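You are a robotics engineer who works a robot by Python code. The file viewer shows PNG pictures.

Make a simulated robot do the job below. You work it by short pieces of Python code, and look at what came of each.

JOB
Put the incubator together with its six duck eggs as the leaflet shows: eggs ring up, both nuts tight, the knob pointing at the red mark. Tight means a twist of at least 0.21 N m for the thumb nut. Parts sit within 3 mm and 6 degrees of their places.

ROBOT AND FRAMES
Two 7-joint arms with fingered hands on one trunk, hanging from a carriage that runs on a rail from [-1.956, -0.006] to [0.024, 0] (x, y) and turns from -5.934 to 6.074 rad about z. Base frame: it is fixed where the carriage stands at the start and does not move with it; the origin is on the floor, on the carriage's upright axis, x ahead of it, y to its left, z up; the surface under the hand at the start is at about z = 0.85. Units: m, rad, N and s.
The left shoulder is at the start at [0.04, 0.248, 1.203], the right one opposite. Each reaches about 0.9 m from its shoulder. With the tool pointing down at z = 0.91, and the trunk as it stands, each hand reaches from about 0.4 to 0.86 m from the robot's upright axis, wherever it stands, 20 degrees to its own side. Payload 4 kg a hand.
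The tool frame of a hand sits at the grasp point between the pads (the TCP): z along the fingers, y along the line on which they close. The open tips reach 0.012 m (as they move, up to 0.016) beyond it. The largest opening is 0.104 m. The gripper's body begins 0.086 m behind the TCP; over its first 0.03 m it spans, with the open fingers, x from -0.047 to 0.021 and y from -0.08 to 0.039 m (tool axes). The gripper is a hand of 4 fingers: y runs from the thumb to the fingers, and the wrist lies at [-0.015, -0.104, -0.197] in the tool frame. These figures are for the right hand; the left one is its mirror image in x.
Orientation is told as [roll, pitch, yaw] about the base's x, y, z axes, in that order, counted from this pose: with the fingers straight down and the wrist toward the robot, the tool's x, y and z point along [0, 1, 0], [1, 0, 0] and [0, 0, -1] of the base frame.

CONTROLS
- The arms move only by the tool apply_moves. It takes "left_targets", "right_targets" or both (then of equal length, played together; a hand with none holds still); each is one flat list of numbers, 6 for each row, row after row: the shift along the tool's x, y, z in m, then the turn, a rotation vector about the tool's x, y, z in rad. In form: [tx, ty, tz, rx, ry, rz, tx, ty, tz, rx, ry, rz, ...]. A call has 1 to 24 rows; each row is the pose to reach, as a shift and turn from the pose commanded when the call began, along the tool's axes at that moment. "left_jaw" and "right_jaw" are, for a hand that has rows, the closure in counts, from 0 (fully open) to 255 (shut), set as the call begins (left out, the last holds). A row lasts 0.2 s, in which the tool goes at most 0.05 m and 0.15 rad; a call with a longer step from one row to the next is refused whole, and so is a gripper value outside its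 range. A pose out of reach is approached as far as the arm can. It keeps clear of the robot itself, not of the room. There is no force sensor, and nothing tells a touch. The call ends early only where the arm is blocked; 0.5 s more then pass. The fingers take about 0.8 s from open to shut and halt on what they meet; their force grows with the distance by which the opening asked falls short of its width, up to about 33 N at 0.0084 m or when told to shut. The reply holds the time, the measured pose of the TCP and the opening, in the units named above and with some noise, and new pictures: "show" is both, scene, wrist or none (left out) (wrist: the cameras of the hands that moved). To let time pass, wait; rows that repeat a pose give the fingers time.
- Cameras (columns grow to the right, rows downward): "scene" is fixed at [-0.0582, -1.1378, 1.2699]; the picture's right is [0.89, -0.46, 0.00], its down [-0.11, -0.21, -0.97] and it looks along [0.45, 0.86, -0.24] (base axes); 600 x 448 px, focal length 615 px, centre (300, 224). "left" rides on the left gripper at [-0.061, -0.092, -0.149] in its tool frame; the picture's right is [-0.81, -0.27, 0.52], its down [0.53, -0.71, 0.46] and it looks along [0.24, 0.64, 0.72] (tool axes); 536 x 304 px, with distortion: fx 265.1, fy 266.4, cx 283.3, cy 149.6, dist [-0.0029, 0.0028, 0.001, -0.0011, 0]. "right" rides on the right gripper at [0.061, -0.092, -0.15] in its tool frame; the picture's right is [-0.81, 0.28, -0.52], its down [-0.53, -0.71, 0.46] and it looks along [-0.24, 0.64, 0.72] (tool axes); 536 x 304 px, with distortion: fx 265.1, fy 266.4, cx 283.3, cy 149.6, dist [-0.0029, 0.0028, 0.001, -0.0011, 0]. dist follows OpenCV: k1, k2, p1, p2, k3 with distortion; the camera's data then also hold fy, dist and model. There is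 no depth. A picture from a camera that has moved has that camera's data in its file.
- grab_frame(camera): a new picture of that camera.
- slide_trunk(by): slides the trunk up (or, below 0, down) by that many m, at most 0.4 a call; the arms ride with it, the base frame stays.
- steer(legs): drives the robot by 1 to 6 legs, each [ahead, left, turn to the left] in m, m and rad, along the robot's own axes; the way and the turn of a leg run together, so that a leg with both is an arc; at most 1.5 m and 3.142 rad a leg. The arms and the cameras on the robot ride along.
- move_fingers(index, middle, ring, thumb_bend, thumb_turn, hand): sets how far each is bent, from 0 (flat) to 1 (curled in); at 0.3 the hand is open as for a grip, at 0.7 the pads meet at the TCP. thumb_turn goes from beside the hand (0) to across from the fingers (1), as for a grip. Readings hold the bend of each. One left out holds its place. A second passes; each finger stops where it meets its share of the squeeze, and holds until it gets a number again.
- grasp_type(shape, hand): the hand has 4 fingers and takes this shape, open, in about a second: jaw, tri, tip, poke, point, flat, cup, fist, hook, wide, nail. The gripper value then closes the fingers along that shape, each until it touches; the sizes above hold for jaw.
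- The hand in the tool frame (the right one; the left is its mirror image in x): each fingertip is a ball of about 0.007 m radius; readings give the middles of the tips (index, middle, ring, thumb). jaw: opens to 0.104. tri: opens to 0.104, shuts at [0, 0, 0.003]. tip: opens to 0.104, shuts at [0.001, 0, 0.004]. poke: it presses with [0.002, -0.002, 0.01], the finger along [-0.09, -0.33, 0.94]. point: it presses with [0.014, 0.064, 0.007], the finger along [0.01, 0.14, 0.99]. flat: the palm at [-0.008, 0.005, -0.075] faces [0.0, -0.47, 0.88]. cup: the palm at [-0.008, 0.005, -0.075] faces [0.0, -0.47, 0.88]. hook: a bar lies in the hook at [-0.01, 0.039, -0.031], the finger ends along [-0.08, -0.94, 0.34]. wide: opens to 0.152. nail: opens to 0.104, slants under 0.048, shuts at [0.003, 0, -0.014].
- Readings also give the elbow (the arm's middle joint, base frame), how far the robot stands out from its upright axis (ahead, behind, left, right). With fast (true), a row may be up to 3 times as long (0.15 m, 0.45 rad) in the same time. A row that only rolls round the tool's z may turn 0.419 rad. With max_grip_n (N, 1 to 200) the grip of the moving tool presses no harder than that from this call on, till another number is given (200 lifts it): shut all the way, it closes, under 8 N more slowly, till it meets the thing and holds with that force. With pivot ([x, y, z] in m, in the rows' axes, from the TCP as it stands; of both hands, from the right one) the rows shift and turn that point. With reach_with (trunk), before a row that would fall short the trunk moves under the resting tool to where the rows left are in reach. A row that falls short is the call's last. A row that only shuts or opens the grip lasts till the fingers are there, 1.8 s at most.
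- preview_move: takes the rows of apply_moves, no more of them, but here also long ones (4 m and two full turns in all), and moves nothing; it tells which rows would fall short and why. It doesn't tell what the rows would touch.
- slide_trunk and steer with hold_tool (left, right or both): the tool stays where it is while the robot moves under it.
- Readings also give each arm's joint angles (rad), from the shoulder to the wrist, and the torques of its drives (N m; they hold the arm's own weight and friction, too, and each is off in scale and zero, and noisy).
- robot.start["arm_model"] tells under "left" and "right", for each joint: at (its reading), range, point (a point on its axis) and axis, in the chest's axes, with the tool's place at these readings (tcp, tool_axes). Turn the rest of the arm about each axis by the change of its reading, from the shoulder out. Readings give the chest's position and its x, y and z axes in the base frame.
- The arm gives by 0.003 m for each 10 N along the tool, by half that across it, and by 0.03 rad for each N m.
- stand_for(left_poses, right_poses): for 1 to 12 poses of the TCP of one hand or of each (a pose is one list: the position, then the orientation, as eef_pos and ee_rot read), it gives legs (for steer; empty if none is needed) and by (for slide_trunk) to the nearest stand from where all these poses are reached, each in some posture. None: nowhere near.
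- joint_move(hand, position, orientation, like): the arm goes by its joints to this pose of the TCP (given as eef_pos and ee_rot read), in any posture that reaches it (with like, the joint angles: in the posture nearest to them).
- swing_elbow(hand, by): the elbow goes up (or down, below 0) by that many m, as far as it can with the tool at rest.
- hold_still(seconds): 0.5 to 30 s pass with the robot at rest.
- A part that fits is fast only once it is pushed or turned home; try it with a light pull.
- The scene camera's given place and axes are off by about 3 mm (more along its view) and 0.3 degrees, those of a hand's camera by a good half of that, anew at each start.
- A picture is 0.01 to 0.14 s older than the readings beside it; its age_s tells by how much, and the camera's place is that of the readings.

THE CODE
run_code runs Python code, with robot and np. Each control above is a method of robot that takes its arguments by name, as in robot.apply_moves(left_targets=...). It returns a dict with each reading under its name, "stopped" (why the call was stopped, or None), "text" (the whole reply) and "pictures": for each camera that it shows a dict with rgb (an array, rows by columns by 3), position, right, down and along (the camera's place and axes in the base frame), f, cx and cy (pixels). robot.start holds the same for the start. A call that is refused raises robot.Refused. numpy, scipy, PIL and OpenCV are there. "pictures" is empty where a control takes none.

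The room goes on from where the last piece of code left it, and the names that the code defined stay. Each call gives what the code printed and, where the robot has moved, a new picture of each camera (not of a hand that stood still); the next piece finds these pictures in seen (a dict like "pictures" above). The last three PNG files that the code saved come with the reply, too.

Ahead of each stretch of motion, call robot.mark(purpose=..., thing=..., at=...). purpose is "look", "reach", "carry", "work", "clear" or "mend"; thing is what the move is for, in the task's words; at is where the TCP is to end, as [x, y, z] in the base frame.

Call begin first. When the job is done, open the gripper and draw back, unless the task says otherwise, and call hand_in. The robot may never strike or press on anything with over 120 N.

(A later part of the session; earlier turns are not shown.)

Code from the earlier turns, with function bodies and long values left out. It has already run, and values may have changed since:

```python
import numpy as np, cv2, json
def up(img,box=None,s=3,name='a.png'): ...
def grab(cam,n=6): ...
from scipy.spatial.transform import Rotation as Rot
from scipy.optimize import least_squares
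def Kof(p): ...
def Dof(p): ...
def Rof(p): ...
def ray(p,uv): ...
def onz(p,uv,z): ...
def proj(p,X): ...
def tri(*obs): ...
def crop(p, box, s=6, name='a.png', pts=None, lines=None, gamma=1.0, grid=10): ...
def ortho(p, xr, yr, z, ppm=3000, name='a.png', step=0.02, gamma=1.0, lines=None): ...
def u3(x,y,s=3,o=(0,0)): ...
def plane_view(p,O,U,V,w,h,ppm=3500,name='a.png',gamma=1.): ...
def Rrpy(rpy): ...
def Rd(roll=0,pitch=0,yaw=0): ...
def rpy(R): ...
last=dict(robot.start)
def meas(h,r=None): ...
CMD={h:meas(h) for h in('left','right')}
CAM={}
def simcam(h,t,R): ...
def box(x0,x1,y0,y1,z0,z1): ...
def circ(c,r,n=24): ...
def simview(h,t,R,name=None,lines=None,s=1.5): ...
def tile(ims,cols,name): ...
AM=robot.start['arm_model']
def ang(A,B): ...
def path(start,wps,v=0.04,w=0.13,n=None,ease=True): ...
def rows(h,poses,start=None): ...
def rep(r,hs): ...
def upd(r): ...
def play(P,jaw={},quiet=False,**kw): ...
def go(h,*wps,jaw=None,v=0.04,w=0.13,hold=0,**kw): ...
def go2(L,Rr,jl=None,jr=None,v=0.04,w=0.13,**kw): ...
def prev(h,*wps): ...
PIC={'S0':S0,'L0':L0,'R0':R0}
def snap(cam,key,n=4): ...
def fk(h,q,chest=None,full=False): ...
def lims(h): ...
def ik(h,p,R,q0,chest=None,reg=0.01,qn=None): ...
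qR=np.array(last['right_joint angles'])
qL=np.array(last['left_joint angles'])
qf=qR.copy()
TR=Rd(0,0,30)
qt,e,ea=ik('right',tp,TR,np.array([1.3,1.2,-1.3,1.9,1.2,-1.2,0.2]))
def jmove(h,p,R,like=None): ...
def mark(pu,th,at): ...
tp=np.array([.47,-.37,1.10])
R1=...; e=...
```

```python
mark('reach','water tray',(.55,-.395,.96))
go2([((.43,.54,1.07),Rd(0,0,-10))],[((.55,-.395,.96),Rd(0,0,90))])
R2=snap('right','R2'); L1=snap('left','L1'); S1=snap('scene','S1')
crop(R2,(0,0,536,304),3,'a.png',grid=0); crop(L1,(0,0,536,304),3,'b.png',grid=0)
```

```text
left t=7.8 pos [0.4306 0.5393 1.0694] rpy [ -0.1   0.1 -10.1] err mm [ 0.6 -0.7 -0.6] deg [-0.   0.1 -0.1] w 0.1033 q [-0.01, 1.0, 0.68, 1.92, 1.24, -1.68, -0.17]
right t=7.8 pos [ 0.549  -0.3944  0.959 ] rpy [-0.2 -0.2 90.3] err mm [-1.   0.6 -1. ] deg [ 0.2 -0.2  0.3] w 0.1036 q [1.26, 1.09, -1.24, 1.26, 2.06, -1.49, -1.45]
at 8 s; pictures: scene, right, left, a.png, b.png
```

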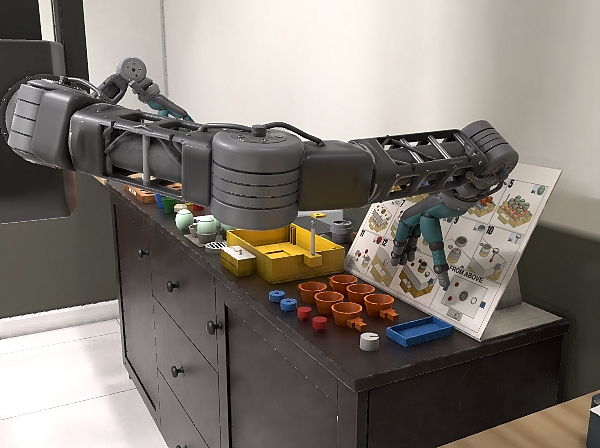

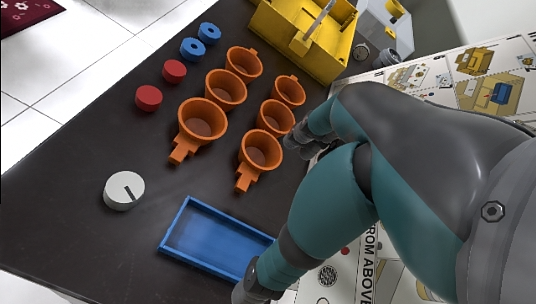

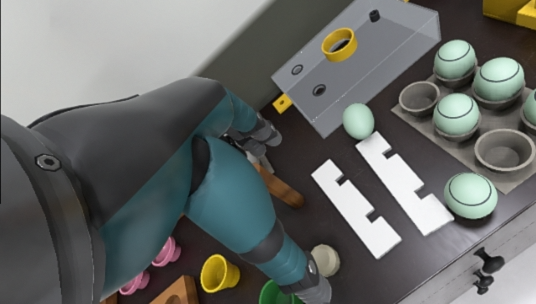

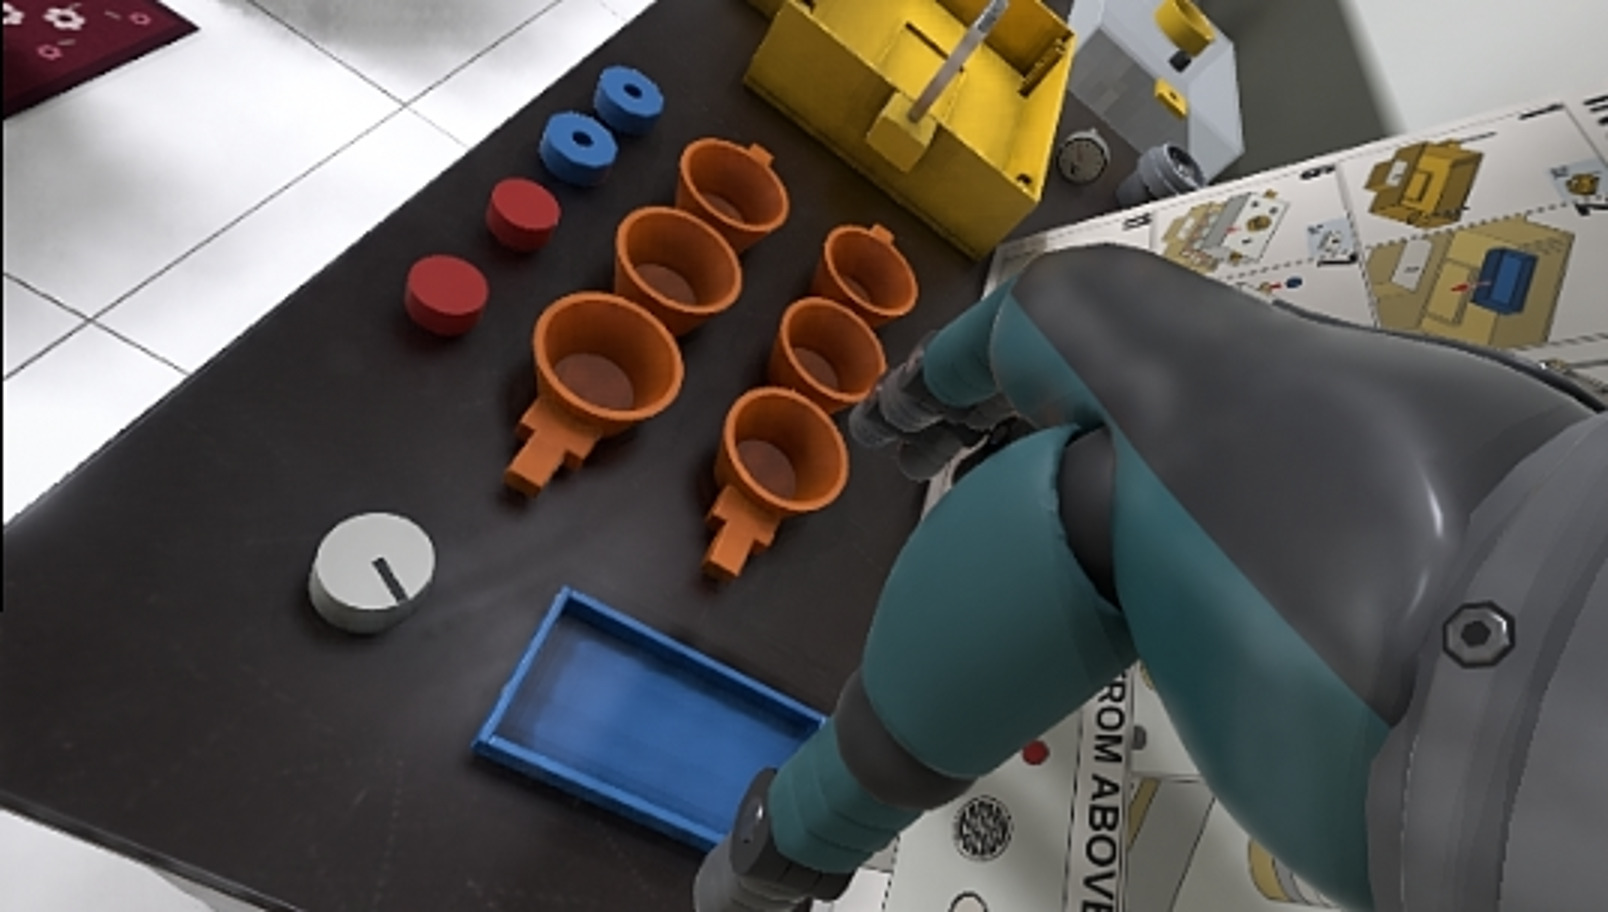

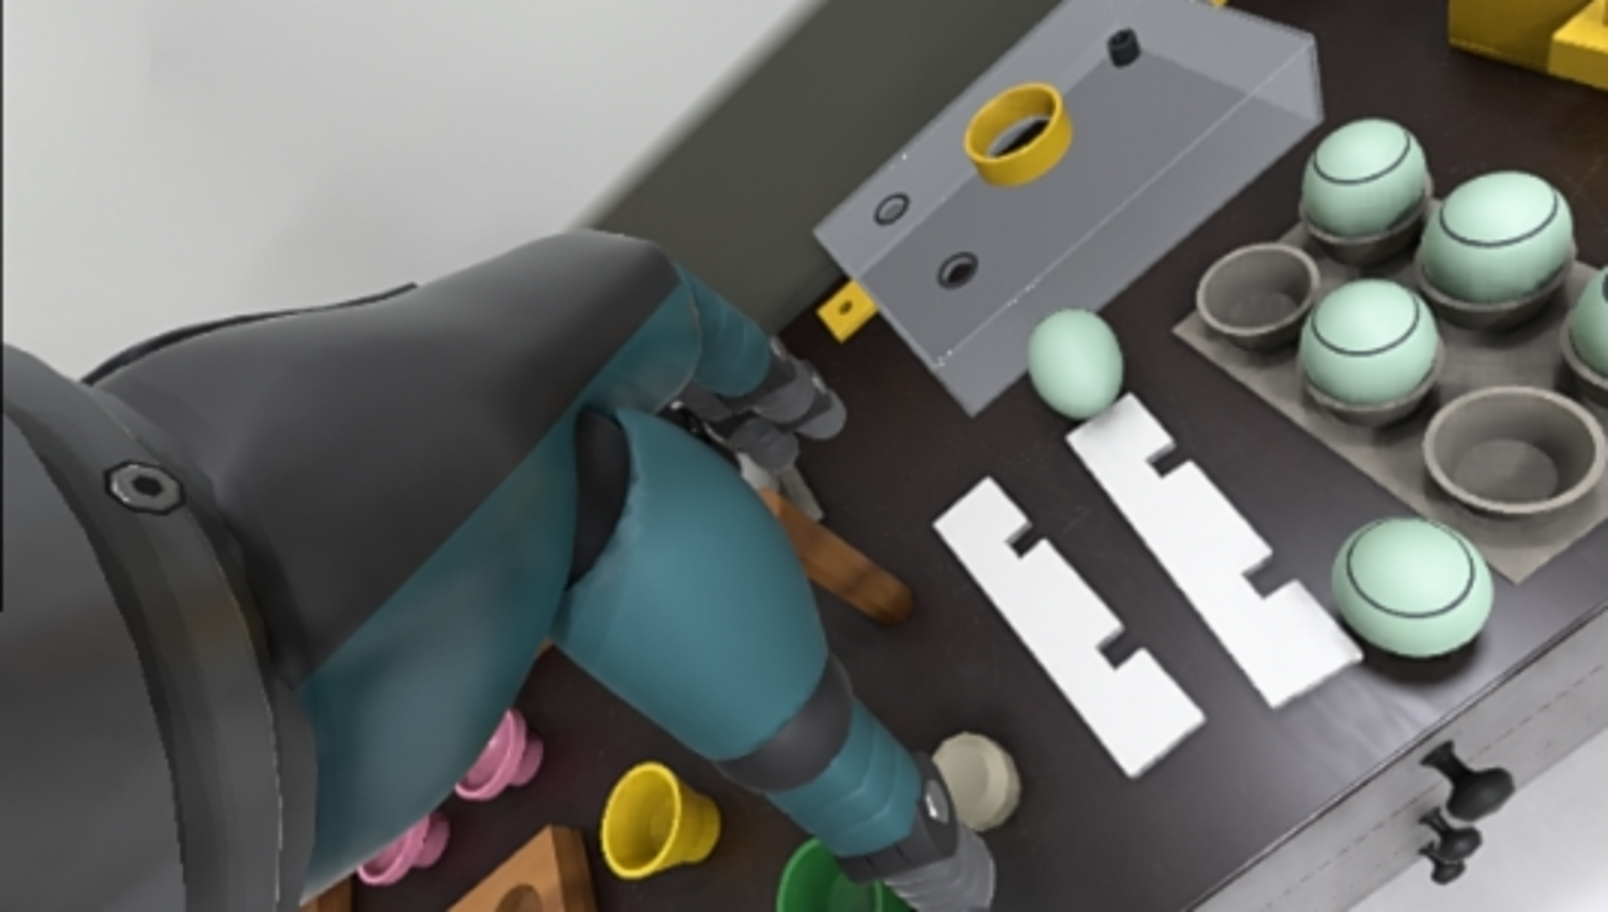

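```python
for k in('R0','R1','R2','L0','L1'):
    p=PIC[k]; t,R=p['tcp']; print(k,R.T@(p['position']-t),np.degrees(Rot.from_matrix((Rof(p)@R).T@CAM[p['cam']][1]).as_rotvec()))
crop(R1,(0,0,200,100),8,'a.png',gamma=.8); crop(R1,(30,90,290,304),6,'b.png',gamma=.8); crop(R2,(90,0,420,290),4.5,'c.png',gamma=.8)
```

```text
R0 [ 0.0598 -0.0898 -0.1531] [0. 0. 0.]
R1 [ 0.0619 -0.0905 -0.151 ] [-0.1178 -0.0613 -0.1159]
R2 [ 0.0604 -0.0915 -0.1513] [ 0.0107  0.0853 -0.1103]
L0 [-0.0614 -0.0914 -0.1486] [0. 0. 0.]
L1 [-0.0611 -0.0916 -0.1477] [ 0.1004  0.0923 -0.0788]
at 8 s; pictures: a.png, b.png, c.png
```

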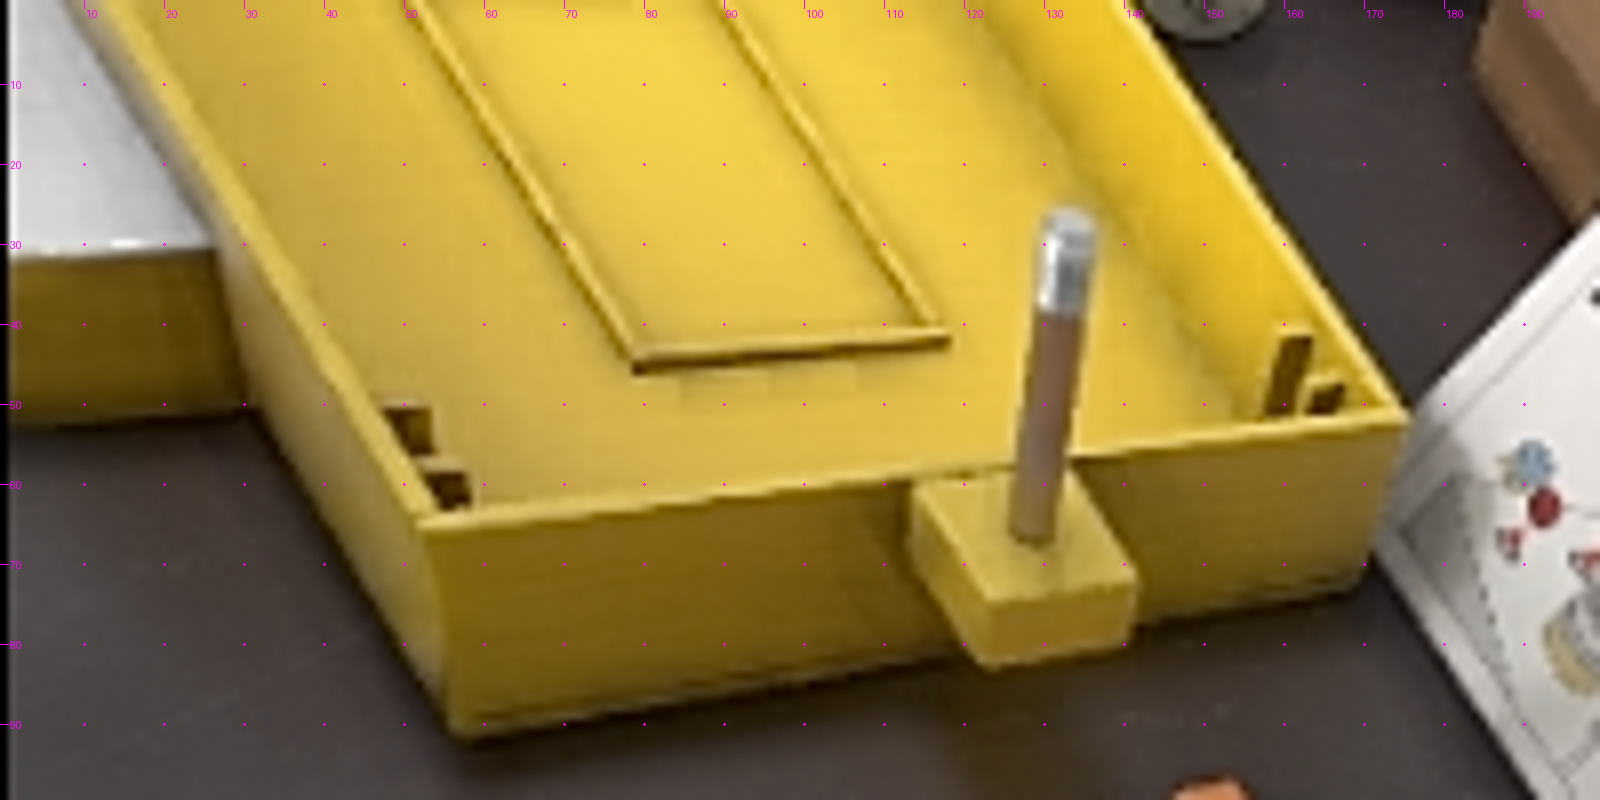

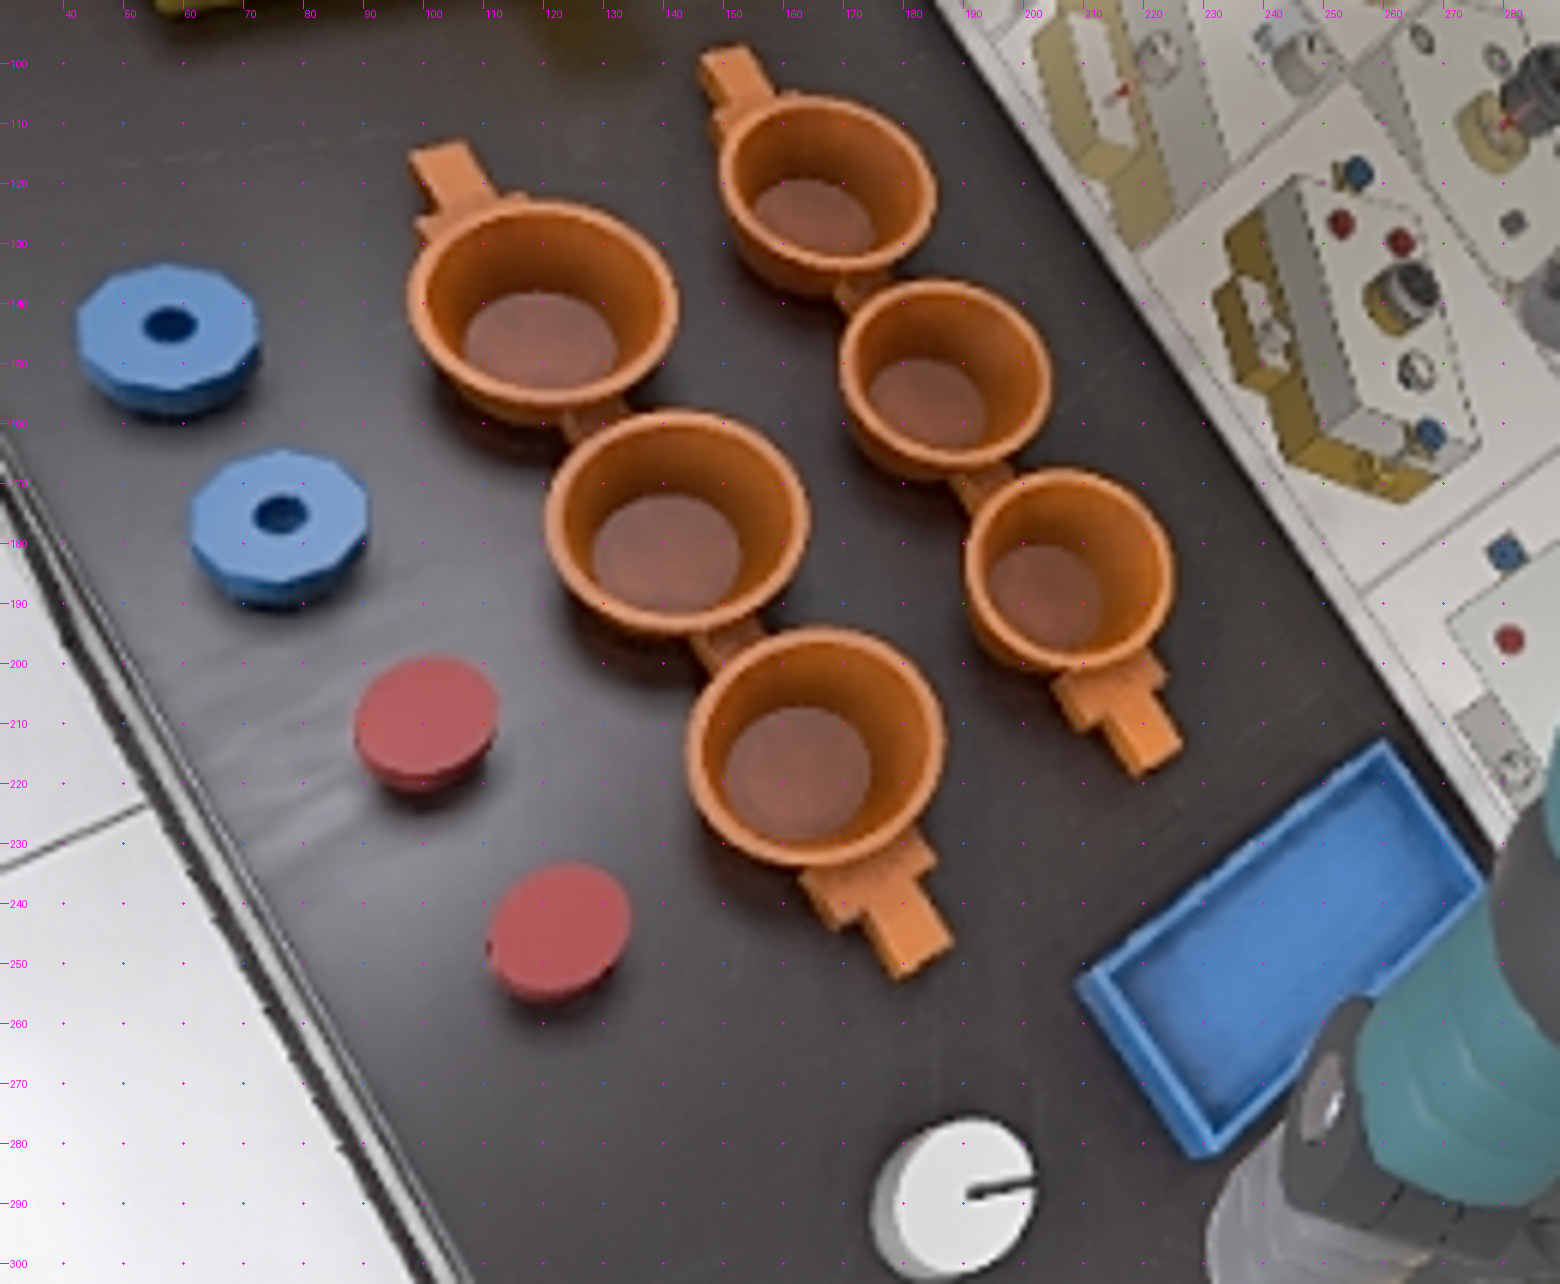

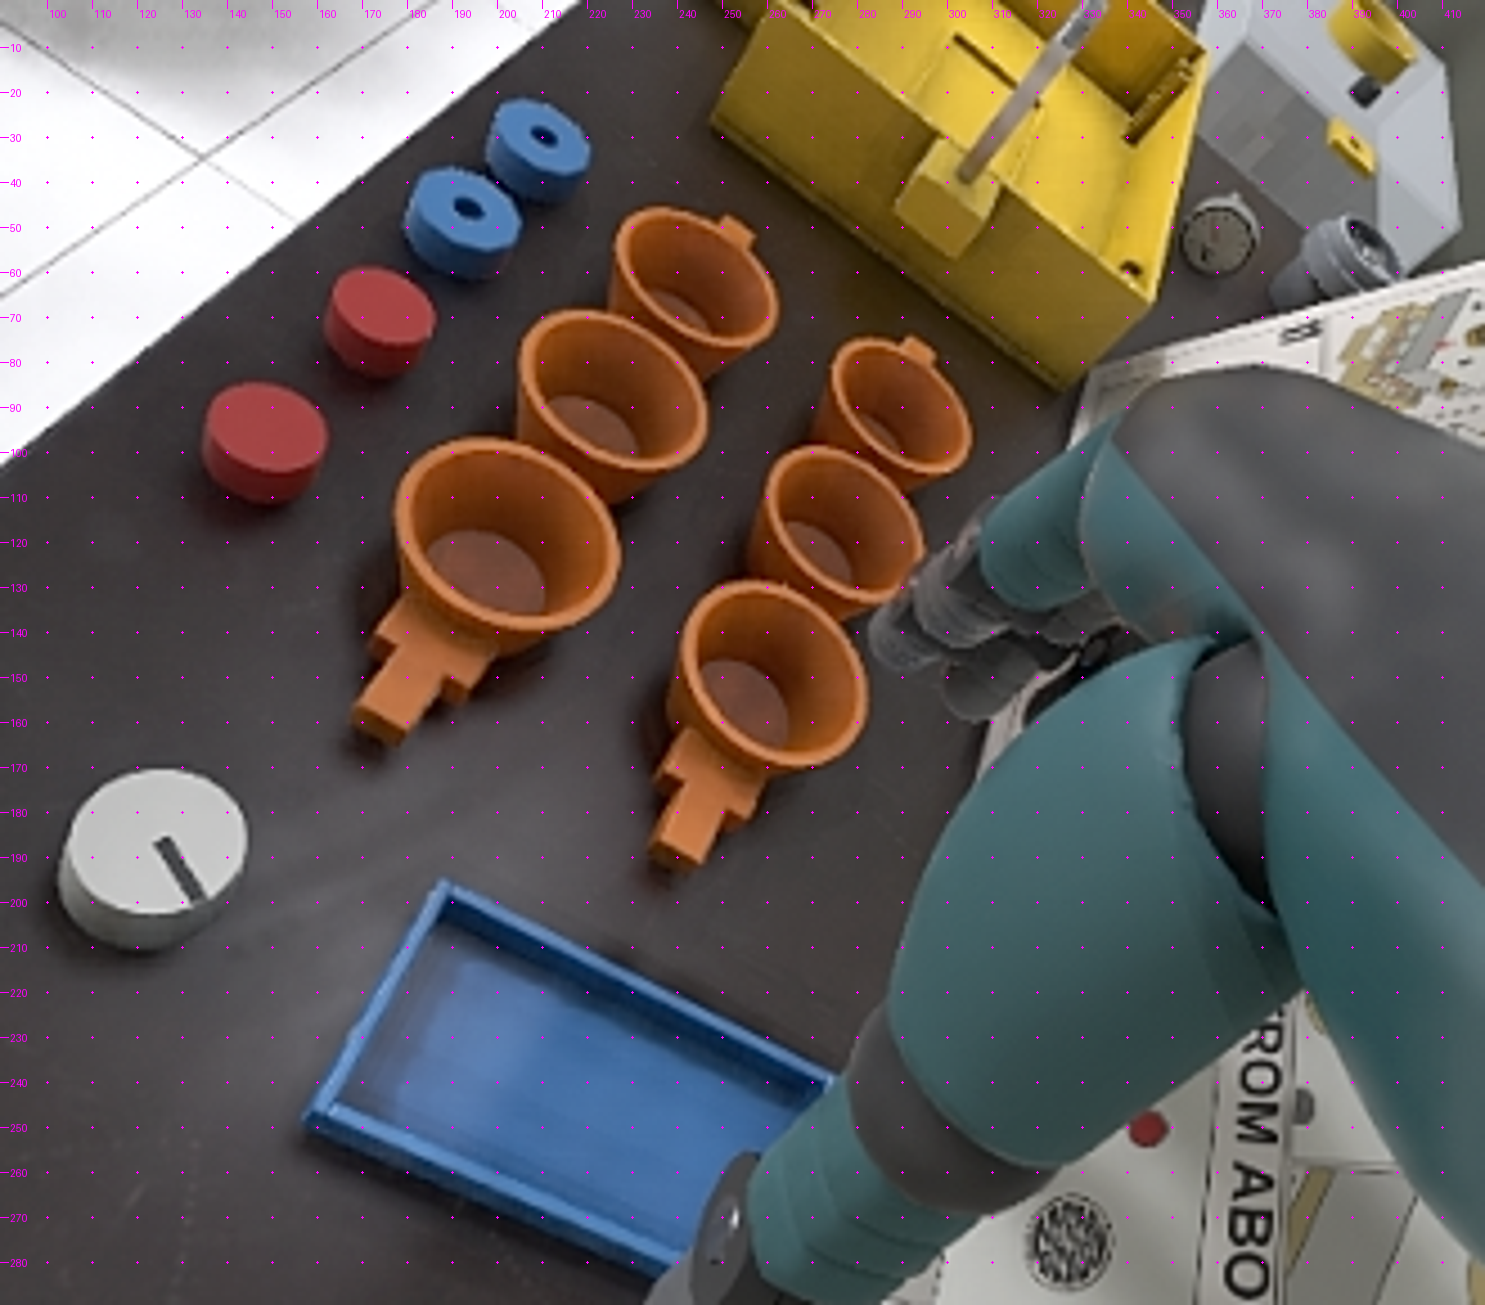

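```python
OBS={}
def ob(key,s,o,**pts):
    for n,(x,y) in pts.items(): OBS.setdefault(n,{})[key]=u3(x,y,s,o)
ob('R1',8,(0,0),bNRt=(421,528),bFRt=(1410,417),bNRb=(457,745),bFRb=(1360,592),studRt=(1069,225),studRb=(1032,533),lugR1=(986,604),lugR2=(1140,584),lugR1b=(987,671),recNR=(632,362),recFR=(951,338))
ob('R1',6,(30,90),nut1=(170,325),nut2=(280,514),plug1=(426,715),plug2=(560,927),knob=(965,1196),trNL=(1083,980),trNR=(1207,1155),trFL=(1385,738),a1=(899,982),a2=(954,943),a3=(1136,778),a4=(1184,745),a5=(466,139),a6=(745,43),c13=(816,746),c12=(677,521),c11=(543,303),c23=(1069,570),c22=(945,373),c21=(827,182))
ob('R2',4.5,(90,0),bNRb=(709,125),bFRt=(1156,300),bFRb=(1058,395),studRb=(966,176),lugR1=(923,160),lugR2=(983,207),lugR1b=(894,207),nut1=(543,137),nut2=(468,207),plug1=(382,307),plug2=(266,428),knob=(158,841),trNL=(443,877),trNR=(307,1109),a1=(356,706),a2=(409,729),a3=(652,842),a4=(706,860),a5=(756,232),a6=(936,351),c13=(507,534),c12=(613,390),c11=(697,278),c23=(773,674),c22=(843,526),c21=(901,407),bFLt=(1207,50),lidR=(1356,146))
ob('R0',3,(0,0),lidR=(38,343),blk=(437,470),fan=(257,416),tht=(108,527),bFRt=(503,841),blkb=(348,515),blk1=(420,408),blk2=(514,463))
ob('L0',3,(0,0),lidR=(1141,398),blk=(1376,186),fan=(1264,296),tht=(1323,424),bFLt=(1357,498),studLt=(1486,639),blkb=(1368,289),blk1=(1291,198),blk2=(1394,128),grom=(1031,449),col=(908,518),lidNRb=(1225,577),carF=(1024,776),cupF=(1090,805))
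ob('L1',3,(0,0),grom=(1121,35),col=(1013,120),lidNRb=(1324,119),carF=(1172,331),cupF=(1258,289),lidL=(846,307))
ob('R1',3,(0,0),blk=(620,19))
ob('S0',4,(100,120),nut1=(708,692),nut2=(755,725),plug1=(818,756),plug2=(879,795),knob=(1078,862),trNL=(1146,831),trNR=(1222,874),trFL=(1330,786),c13=(987,747),c12=(916,703),c11=(849,663),c23=(1116,713),c22=(1042,672),c21=(972,633))
ob('S0',7,(160,170),lidR=(1107,312),bFLt=(908,369),bFRt=(1290,543),bNRt=(787,628),bNRb=(790,801),bFRb=(1288,712),studLt=(673,185),studRt=(1067,358),studRb=(1070,593),grom=(1027,247),col=(938,186),lidL=(790,177))
def adj(p,dc,dp,mode):
    # dc: mount error in the camera's axes; dp: error of this one pose
    q=dict(p)
    if p['cam']!='scene' and mode=='tcp':
        t,R=p['tcp']; c,M=CAMN[p['cam']]; pos=t+R@c; A=M@R.T
    else: pos=np.array(p.get('pos0',p['position'])); A=p.get('A0',Rof(p))
    A2=Rot.from_rotvec(dc[3:]+dp[3:]).as_matrix().T@A
    q['position']=pos+A.T@(dc[:3]+dp[:3]); q['right'],q['down'],q['along']=A2; return q
CAMN={'left':(np.array([-.061,-.0918,-.1485]),CAM['left'][1]),'right':(np.array([.061,-.0915,-.1505]),CAM['right'][1])}
def ba(mode='given',sp=(.0006,.0012),verbose=True):
    names=[n for n in OBS if len(OBS[n])>1]; keys=sorted({k for n in names for k in OBS[n]}); cams=['scene','left','right']
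    X0=np.array([tri(*[(PIC[k],uv) for k,uv in OBS[n].items()])[0] for n in names])
    idx={k:[i for i,n in enumerate(names) if k in OBS[n]] for k in keys}; uvs={k:np.array([OBS[names[i]][k] for i in idx[k]]) for k in keys}
    sc=np.array([[.003,.003,.005]+[.005]*3,[.0018]*3+[.003]*3,[.0018]*3+[.003]*3])
    nk=len(keys)
    def un(x): return x[:18].reshape(3,6),x[18:18+6*nk].reshape(nk,6),x[18+6*nk:].reshape(-1,3)
    def res(x):
        dc,dp,X=un(x); o=[]
        for j,k in enumerate(keys):
            q=adj(PIC[k],dc[cams.index(PIC[k]['cam'])],dp[j]*(PIC[k]['cam']!='scene'),mode); o.append(((proj(q,X[idx[k]])-uvs[k])/.35).ravel())
        return np.r_[np.concatenate(o),(dc/sc).ravel(),(dp/np.array([sp[0]]*3+[sp[1]]*3)).ravel()]
    s=least_squares(res,np.r_[np.zeros(18+6*nk),X0.ravel()],loss='soft_l1',f_scale=2,x_scale=.001)
    dc,dp,X=un(s.x); print(mode,'cost',round(s.cost,1))
    if verbose:
        print('dc mm/mrad',(dc*1000).round(1)); print({k:(dp[j]*1000).round(1).tolist() for j,k in enumerate(keys)})
    Q={k:adj(PIC[k],dc[cams.index(PIC[k]['cam'])],dp[j]*(PIC[k]['cam']!='scene'),mode) for j,k in enumerate(keys)}
    PT=dict(zip(names,X))
    if verbose>1:
        for n in names: print(n,PT[n],{k:np.round(proj(Q[k],PT[n])-uv,1).tolist() for k,uv in OBS[n].items()})
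    return dict(zip(cams,dc)),Q,PT
DC,Q,PT=ba('tcp',verbose=1)
DC,Q,PT=ba('given',verbose=2)
```

```text
tcp cost 71.9
dc mm/mrad [[ 1.3  1.2 -4.  -1.4  5.1  3.5]
 [ 0.4  1.  -1.7 -1.4 -0.2  0.9]
 [ 0.4 -0.9  1.2 -0.2  0.4  0.2]]
{'L0': [0.1, -0.0, -0.4, 0.1, 0.1, -0.2], 'L1': [-0.0, 0.1, 0.2, -0.3, -0.2, 0.4], 'R0': [0.1, 0.1, 0.1, -0.1, -0.2, -0.3], 'R1': [-0.2, -0.2, 0.1, 1.6, -0.6, -1.6], 'R2': [0.1, 0.0, -0.1, -1.4, 0.8, 2.3], 'S0': [0.0, -0.0, 0.0, 0.0, -0.0, -0.0]}
given cost 71.2
dc mm/mrad [[ 1.4  0.7 -3.9 -2.3  6.   2.2]
 [ 0.1  0.6 -2.5 -0.7  0.1  0.8]
 [ 0.   0.1  1.6 -2.9  1.6  0.4]]
{'L0': [0.1, 0.1, -0.4, -0.2, 0.2, -0.1], 'L1': [-0.1, -0.1, 0.1, 0.1, -0.2, 0.2], 'R0': [-0.2, 0.0, 0.0, 0.1, -0.8, -0.3], 'R1': [0.1, 0.0, 0.2, 0.7, 0.0, -1.5], 'R2': [0.1, -0.0, -0.0, -1.3, 1.1, 2.3], 'S0': [0.0, -0.0, -0.0, -0.0, 0.0, -0.0]}
bNRt [ 0.4403 -0.0701  0.9018] {'R1': [0.2, 0.0], 'S0': [-0.5, -0.1]}
bFRt [ 0.6078 -0.0734  0.907 ] {'R1': [-0.3, -0.0], 'R2': [-0.5, 0.3], 'R0': [0.3, -0.3], 'S0': [-0.2, -0.8]}
bNRb [ 0.4395 -0.0735  0.8506] {'R1': [0.2, -0.2], 'R2': [-0.4, 0.1], 'S0': [-0.2, -0.1]}
bFRb [ 0.6079 -0.0744  0.8519] {'R1': [-0.3, 0.2], 'R2': [0.3, 0.2], 'S0': [-0.0, -0.2]}
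studRt [ 0.5242 -0.0869  0.9754] {'R1': [-0.2, -0.0], 'S0': [0.4, -0.0]}
studRb [ 0.524  -0.0889  0.906 ] {'R1': [-0.1, -0.2], 'R2': [-0.3, 0.2], 'S0': [0.2, -0.3]}
lugR1 [ 0.5082 -0.1055  0.9097] {'R1': [0.1, -0.2], 'R2': [-0.2, -0.0]}
lugR2 [ 0.5333 -0.1082  0.9119] {'R1': [-0.1, 0.1], 'R2': [0.1, 0.0]}
lugR1b [ 0.5099 -0.1051  0.8898] {'R1': [-0.0, 0.0], 'R2': [0.0, 0.0]}
nut1 [ 0.4091 -0.1584  0.8655] {'R1': [-0.3, 0.2], 'R2': [0.2, 0.1], 'S0': [0.2, -0.1]}
nut2 [ 0.4094 -0.2063  0.8659] {'R1': [-0.2, 0.1], 'R2': [0.1, 0.3], 'S0': [0.0, -0.4]}
plug1 [ 0.4135 -0.2588  0.8683] {'R1': [-0.2, 0.2], 'R2': [0.2, 0.1], 'S0': [0.0, -0.1]}
plug2 [ 0.4152 -0.31    0.8687] {'R1': [-0.2, 0.2], 'R2': [0.2, 0.0], 'S0': [0.1, -0.0]}
knob [ 0.4531 -0.4013  0.8671] {'R1': [-0.3, 0.1], 'R2': [0.1, 0.1], 'S0': [0.1, -0.2]}
trNL [ 0.5002 -0.3791  0.862 ] {'R1': [0.4, -1.2], 'R2': [-0.5, 0.3], 'S0': [-0.6, -0.1]}
trNR [ 0.5015 -0.4294  0.8627] {'R1': [0.0, 0.2], 'R2': [0.1, -0.0], 'S0': [-0.1, 0.0]}
trFL [ 0.6015 -0.3755  0.8611] {'R1': [-0.9, 0.1], 'S0': [0.7, -0.3]}
a1 [ 0.4656 -0.3557  0.863 ] {'R1': [0.2, -1.0], 'R2': [-0.6, 0.0]}
a2 [ 0.4777 -0.3561  0.8672] {'R1': [0.1, -0.3], 'R2': [-0.3, 0.0]}
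a3 [ 0.5364 -0.3472  0.8623] {'R1': [0.3, -0.6], 'R2': [-0.5, 0.0]}
a4 [ 0.5487 -0.3473  0.8683] {'R1': [0.2, -0.3], 'R2': [-0.3, 0.0]}
a5 [ 0.4769 -0.1331  0.8675] {'R1': [-0.2, 0.2], 'R2': [0.3, -0.0]}
a6 [ 0.5504 -0.1235  0.8666] {'R1': [-0.2, 0.2], 'R2': [0.3, 0.0]}
c13 [ 0.471  -0.3044  0.8769] {'R1': [0.1, 0.4], 'R2': [0.3, -0.3], 'S0': [-0.1, 0.4]}
c12 [ 0.4707 -0.2443  0.877 ] {'R1': [0.2, 0.2], 'R2': [0.2, -0.3], 'S0': [-0.2, 0.3]}
c11 [ 0.4705 -0.1836  0.8766] {'R1': [0.1, -0.1], 'R2': [-0.0, -0.3], 'S0': [0.2, 0.4]}
c23 [ 0.5432 -0.296   0.8767] {'R1': [0.2, 0.3], 'R2': [0.3, -0.2], 'S0': [-0.3, 0.3]}
c22 [ 0.5438 -0.2354  0.8762] {'R1': [0.2, 0.3], 'R2': [0.3, -0.3], 'S0': [-0.2, 0.4]}
c21 [ 0.5443 -0.1747  0.8767] {'R1': [-0.0, 0.0], 'R2': [0.1, -0.4], 'S0': [0.4, 0.4]}
bFLt [0.6065 0.1763 0.9054] {'R2': [0.6, 0.1], 'L0': [0.2, 0.7], 'S0': [0.7, -0.1]}
lidR [0.7111 0.2222 0.9047] {'R2': [-0.1, 0.1], 'R0': [-0.1, -0.2], 'L0': [0.2, -0.1], 'S0': [0.1, 0.1]}
blk [0.7608 0.0567 0.8859] {'R0': [-0.2, 0.2], 'L0': [-0.0, 0.1], 'R1': [0.6, -0.1]}
fan [0.7343 0.1391 0.8932] {'R0': [-0.1, 0.6], 'L0': [-0.4, -0.3]}
tht [0.6632 0.156  0.8696] {'R0': [0.0, -0.1], 'L0': [0.1, 0.1]}
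blkb [0.73   0.0845 0.8491] {'R0': [0.1, -0.7], 'L0': [0.4, 0.3]}
blk1 [0.7915 0.0865 0.8808] {'R0': [-0.1, 0.5], 'L0': [-0.3, -0.3]}
blk2 [0.7896 0.0256 0.8848] {'R0': [-0.0, 0.2], 'L0': [-0.1, -0.1]}
studLt [0.5217 0.1915 0.9765] {'L0': [-0.0, -0.1], 'S0': [-0.2, 0.1]}
grom [0.7116 0.2856 0.918 ] {'L0': [-0.1, -0.0], 'L1': [0.2, 0.2], 'S0': [0.2, -0.2]}
col [0.7103 0.3622 0.9267] {'L0': [-0.1, -0.3], 'L1': [0.0, -0.0], 'S0': [-0.5, 0.4]}
lidNRb [0.6267 0.2375 0.8477] {'L0': [0.0, 0.0], 'L1': [-0.0, -0.0]}
carF [0.5835 0.38   0.8492] {'L0': [0.1, 0.1], 'L1': [-0.1, -0.0]}
cupF [0.551  0.3484 0.8765] {'L0': [0.0, 0.0], 'L1': [-0.1, -0.0]}
lidL [0.7126 0.5035 0.9058] {'L1': [-0.1, -0.1], 'S0': [-0.1, 0.1]}
at 8 s; pictures: none, as the robot has not moved
```

```python
def cal(p): return adj(p,DC[p['cam']],np.zeros(6),'given')
for n in('recNR','recFR'): print(n,[onz(Q['R1'],OBS[n]['R1'],z) for z in(.855,.857,.859)])
ortho(Q['L1'],(0.36,0.66),(0.24,0.62),0.856,4000,'a.png',0.02)
crop(Q['L1'],(300,90,510,270),7,'b.png',gamma=.8)
crop(Q['L0'],(440,110,536,260),9,'c.png',gamma=1)
```

```text
recNR [array([0.497 , 0.0032, 0.855 ]), array([0.4963, 0.0013, 0.857 ]), array([ 0.4956, -0.0005,  0.859 ])]
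recFR [array([0.5562, 0.0037, 0.855 ]), array([0.5552, 0.0018, 0.857 ]), array([ 0.5543, -0.    ,  0.859 ])]
at 8 s; pictures: a.png, b.png, c.png
```

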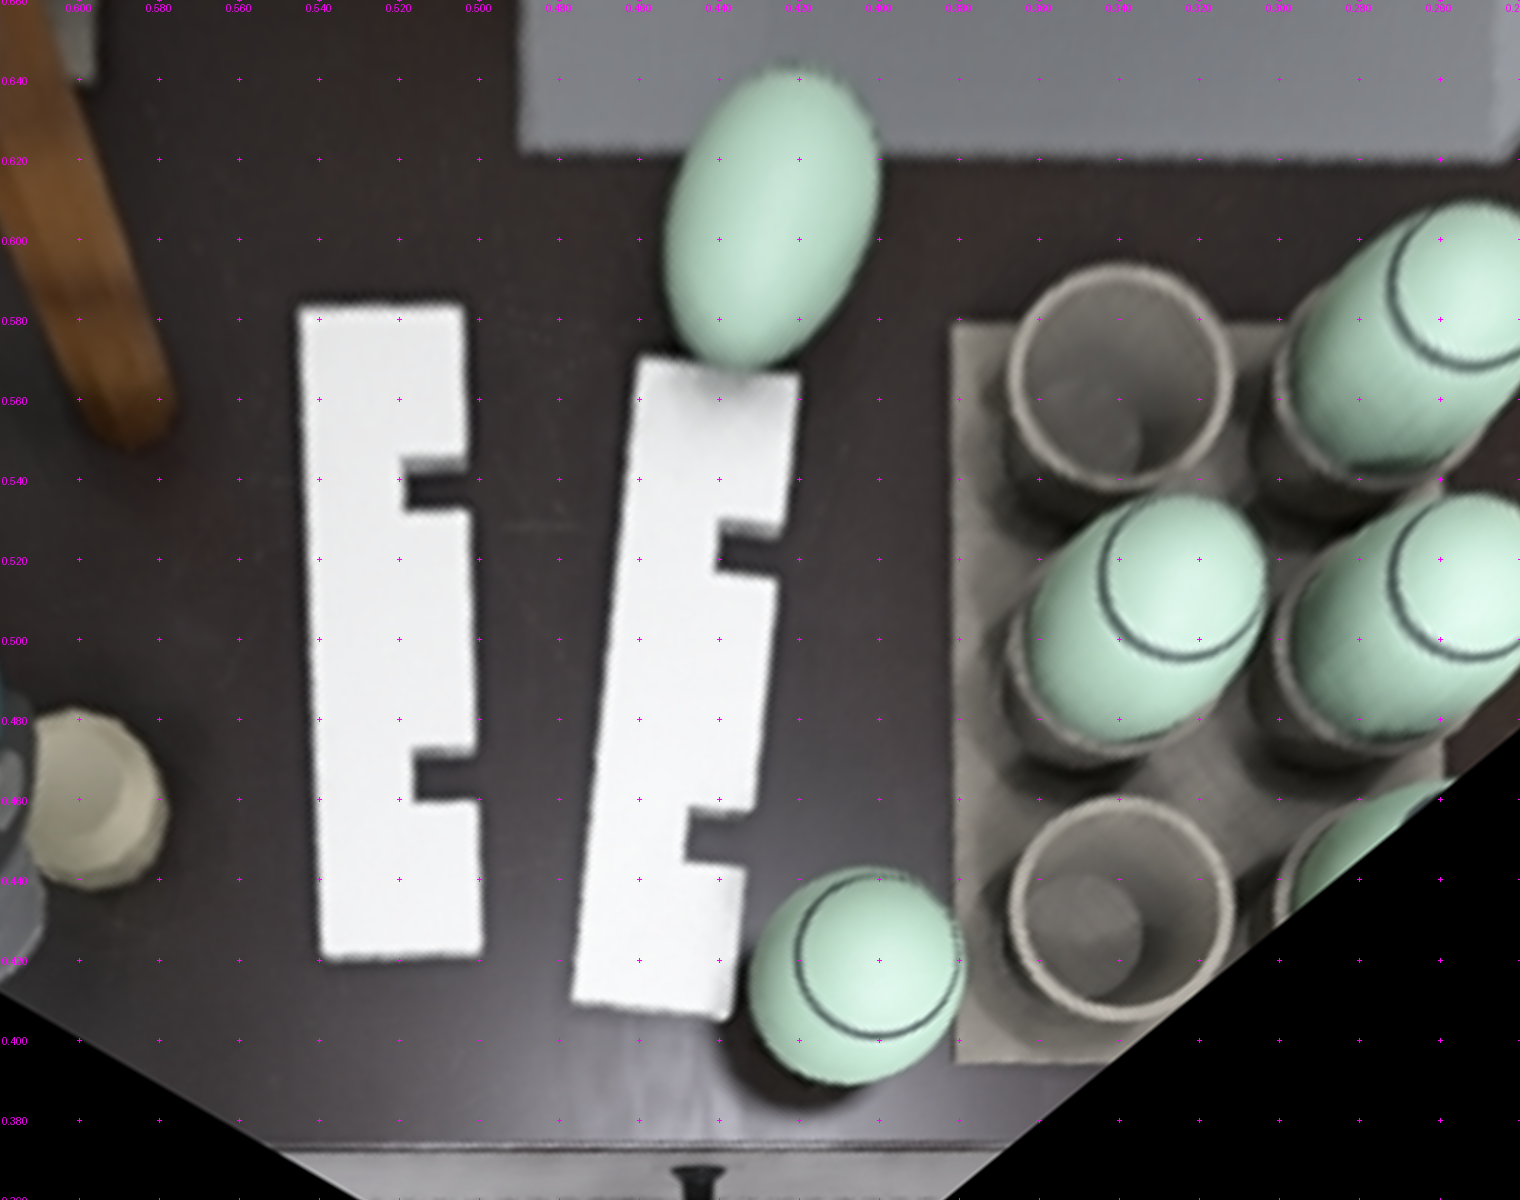

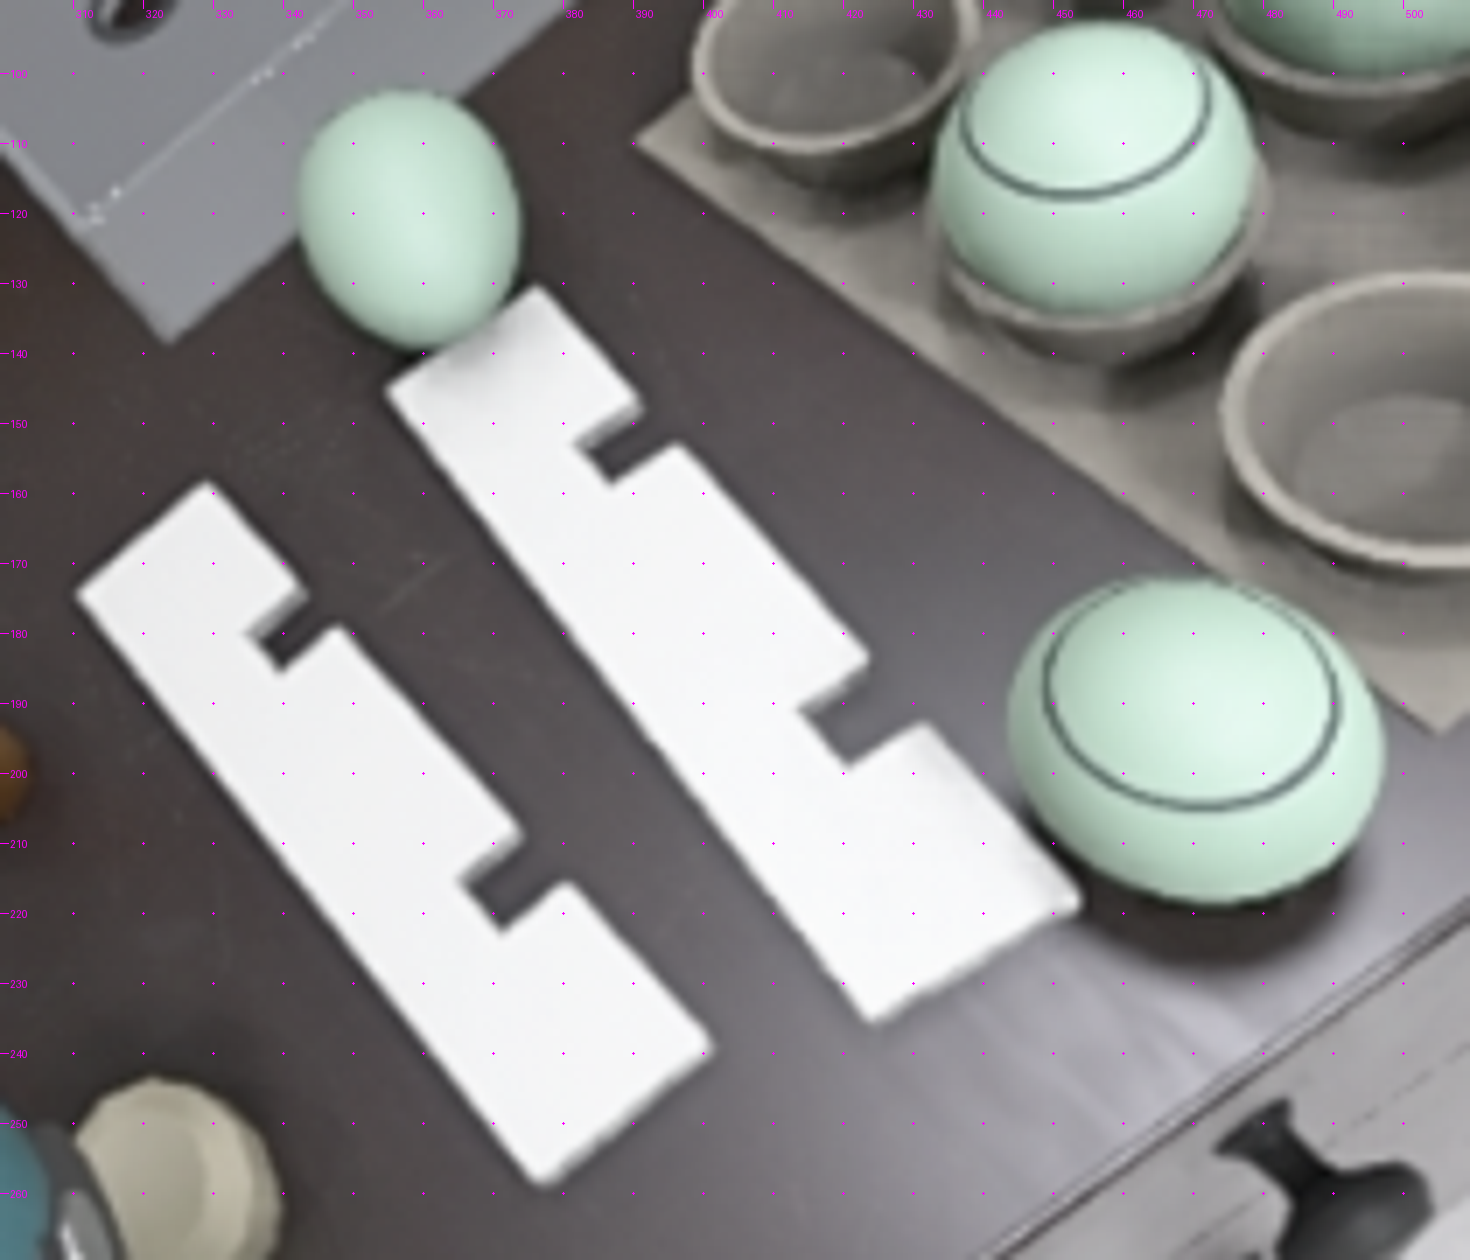

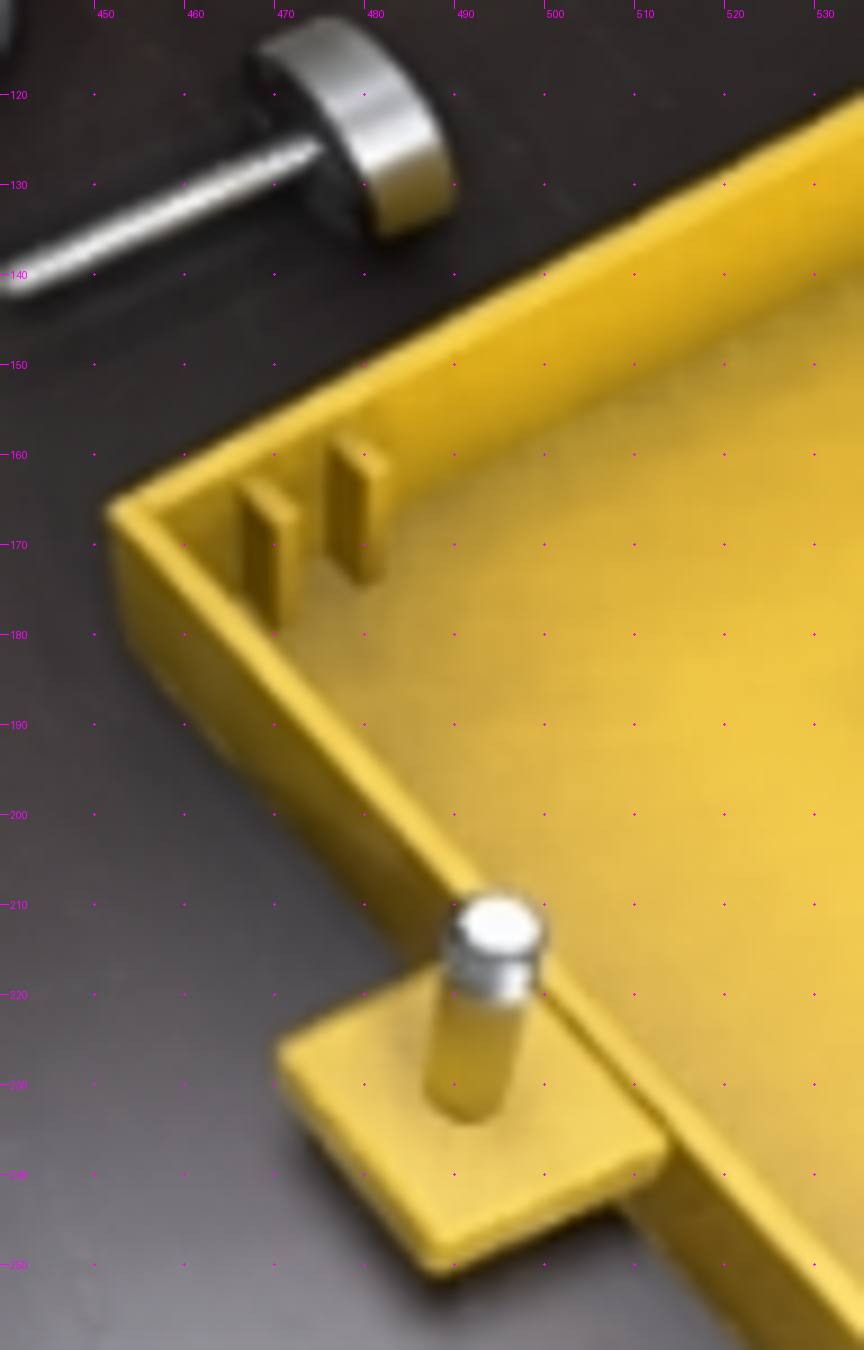

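```python
TRAY=np.array([.5512,-.4025])
mark('reach','water tray',(*TRAY,.8685))
r=go('right',((*TRAY,.905),Rd(0,0,91.7)),jaw=92,v=.03)
print(r['right_fingertips'],r['right_bend'])
R3=snap('right','R3'); S2=snap('scene','S2')
tw=[[ (TRAY[0]+a*np.cos(.03)-b*np.sin(.03),TRAY[1]+a*np.sin(.03)+b*np.cos(.03),.862) for a,b in[(-.05,-.025),(.05,-.025),(.05,.025),(-.05,.025),(-.05,-.025)]]]
def tipsw(h,r=None):
    r=r or last; t,R=meas(h,r); return t+np.array(r[h+'_fingertips'])@R.T
print(tipsw('right'))
crop(cal(R3),(60,60,400,304),4,'a.png',lines=tw,pts=tipsw('right'),grid=0); crop(cal(S2),(350,200,510,360),6,'b.png',lines=tw,pts=tipsw('right'),grid=0)
```

```text
right t=8.9 pos [ 0.5512 -0.4041  0.9035] rpy [ 0.1 -0.1 91.4] err mm [ 0.  -1.6 -1.5] deg [ 0.1  0.1 -0.3] w 0.0592 q [1.18, 1.04, -1.24, 1.17, 2.05, -1.46, -1.56]
[[0.0065, 0.0369, 0.0034], [-0.0107, 0.0387, 0.0041], [-0.026, 0.0412, -0.0001], [0.0006, -0.0346, 0.0033]] [0.47, 0.45, 0.44, 0.47, 1.0]
[[ 0.5438 -0.3674  0.9002]
 [ 0.5609 -0.3651  0.8995]
 [ 0.5762 -0.3623  0.9037]
 [ 0.5515 -0.4387  0.9001]]
at 9 s; pictures: scene, right, a.png, b.png
```

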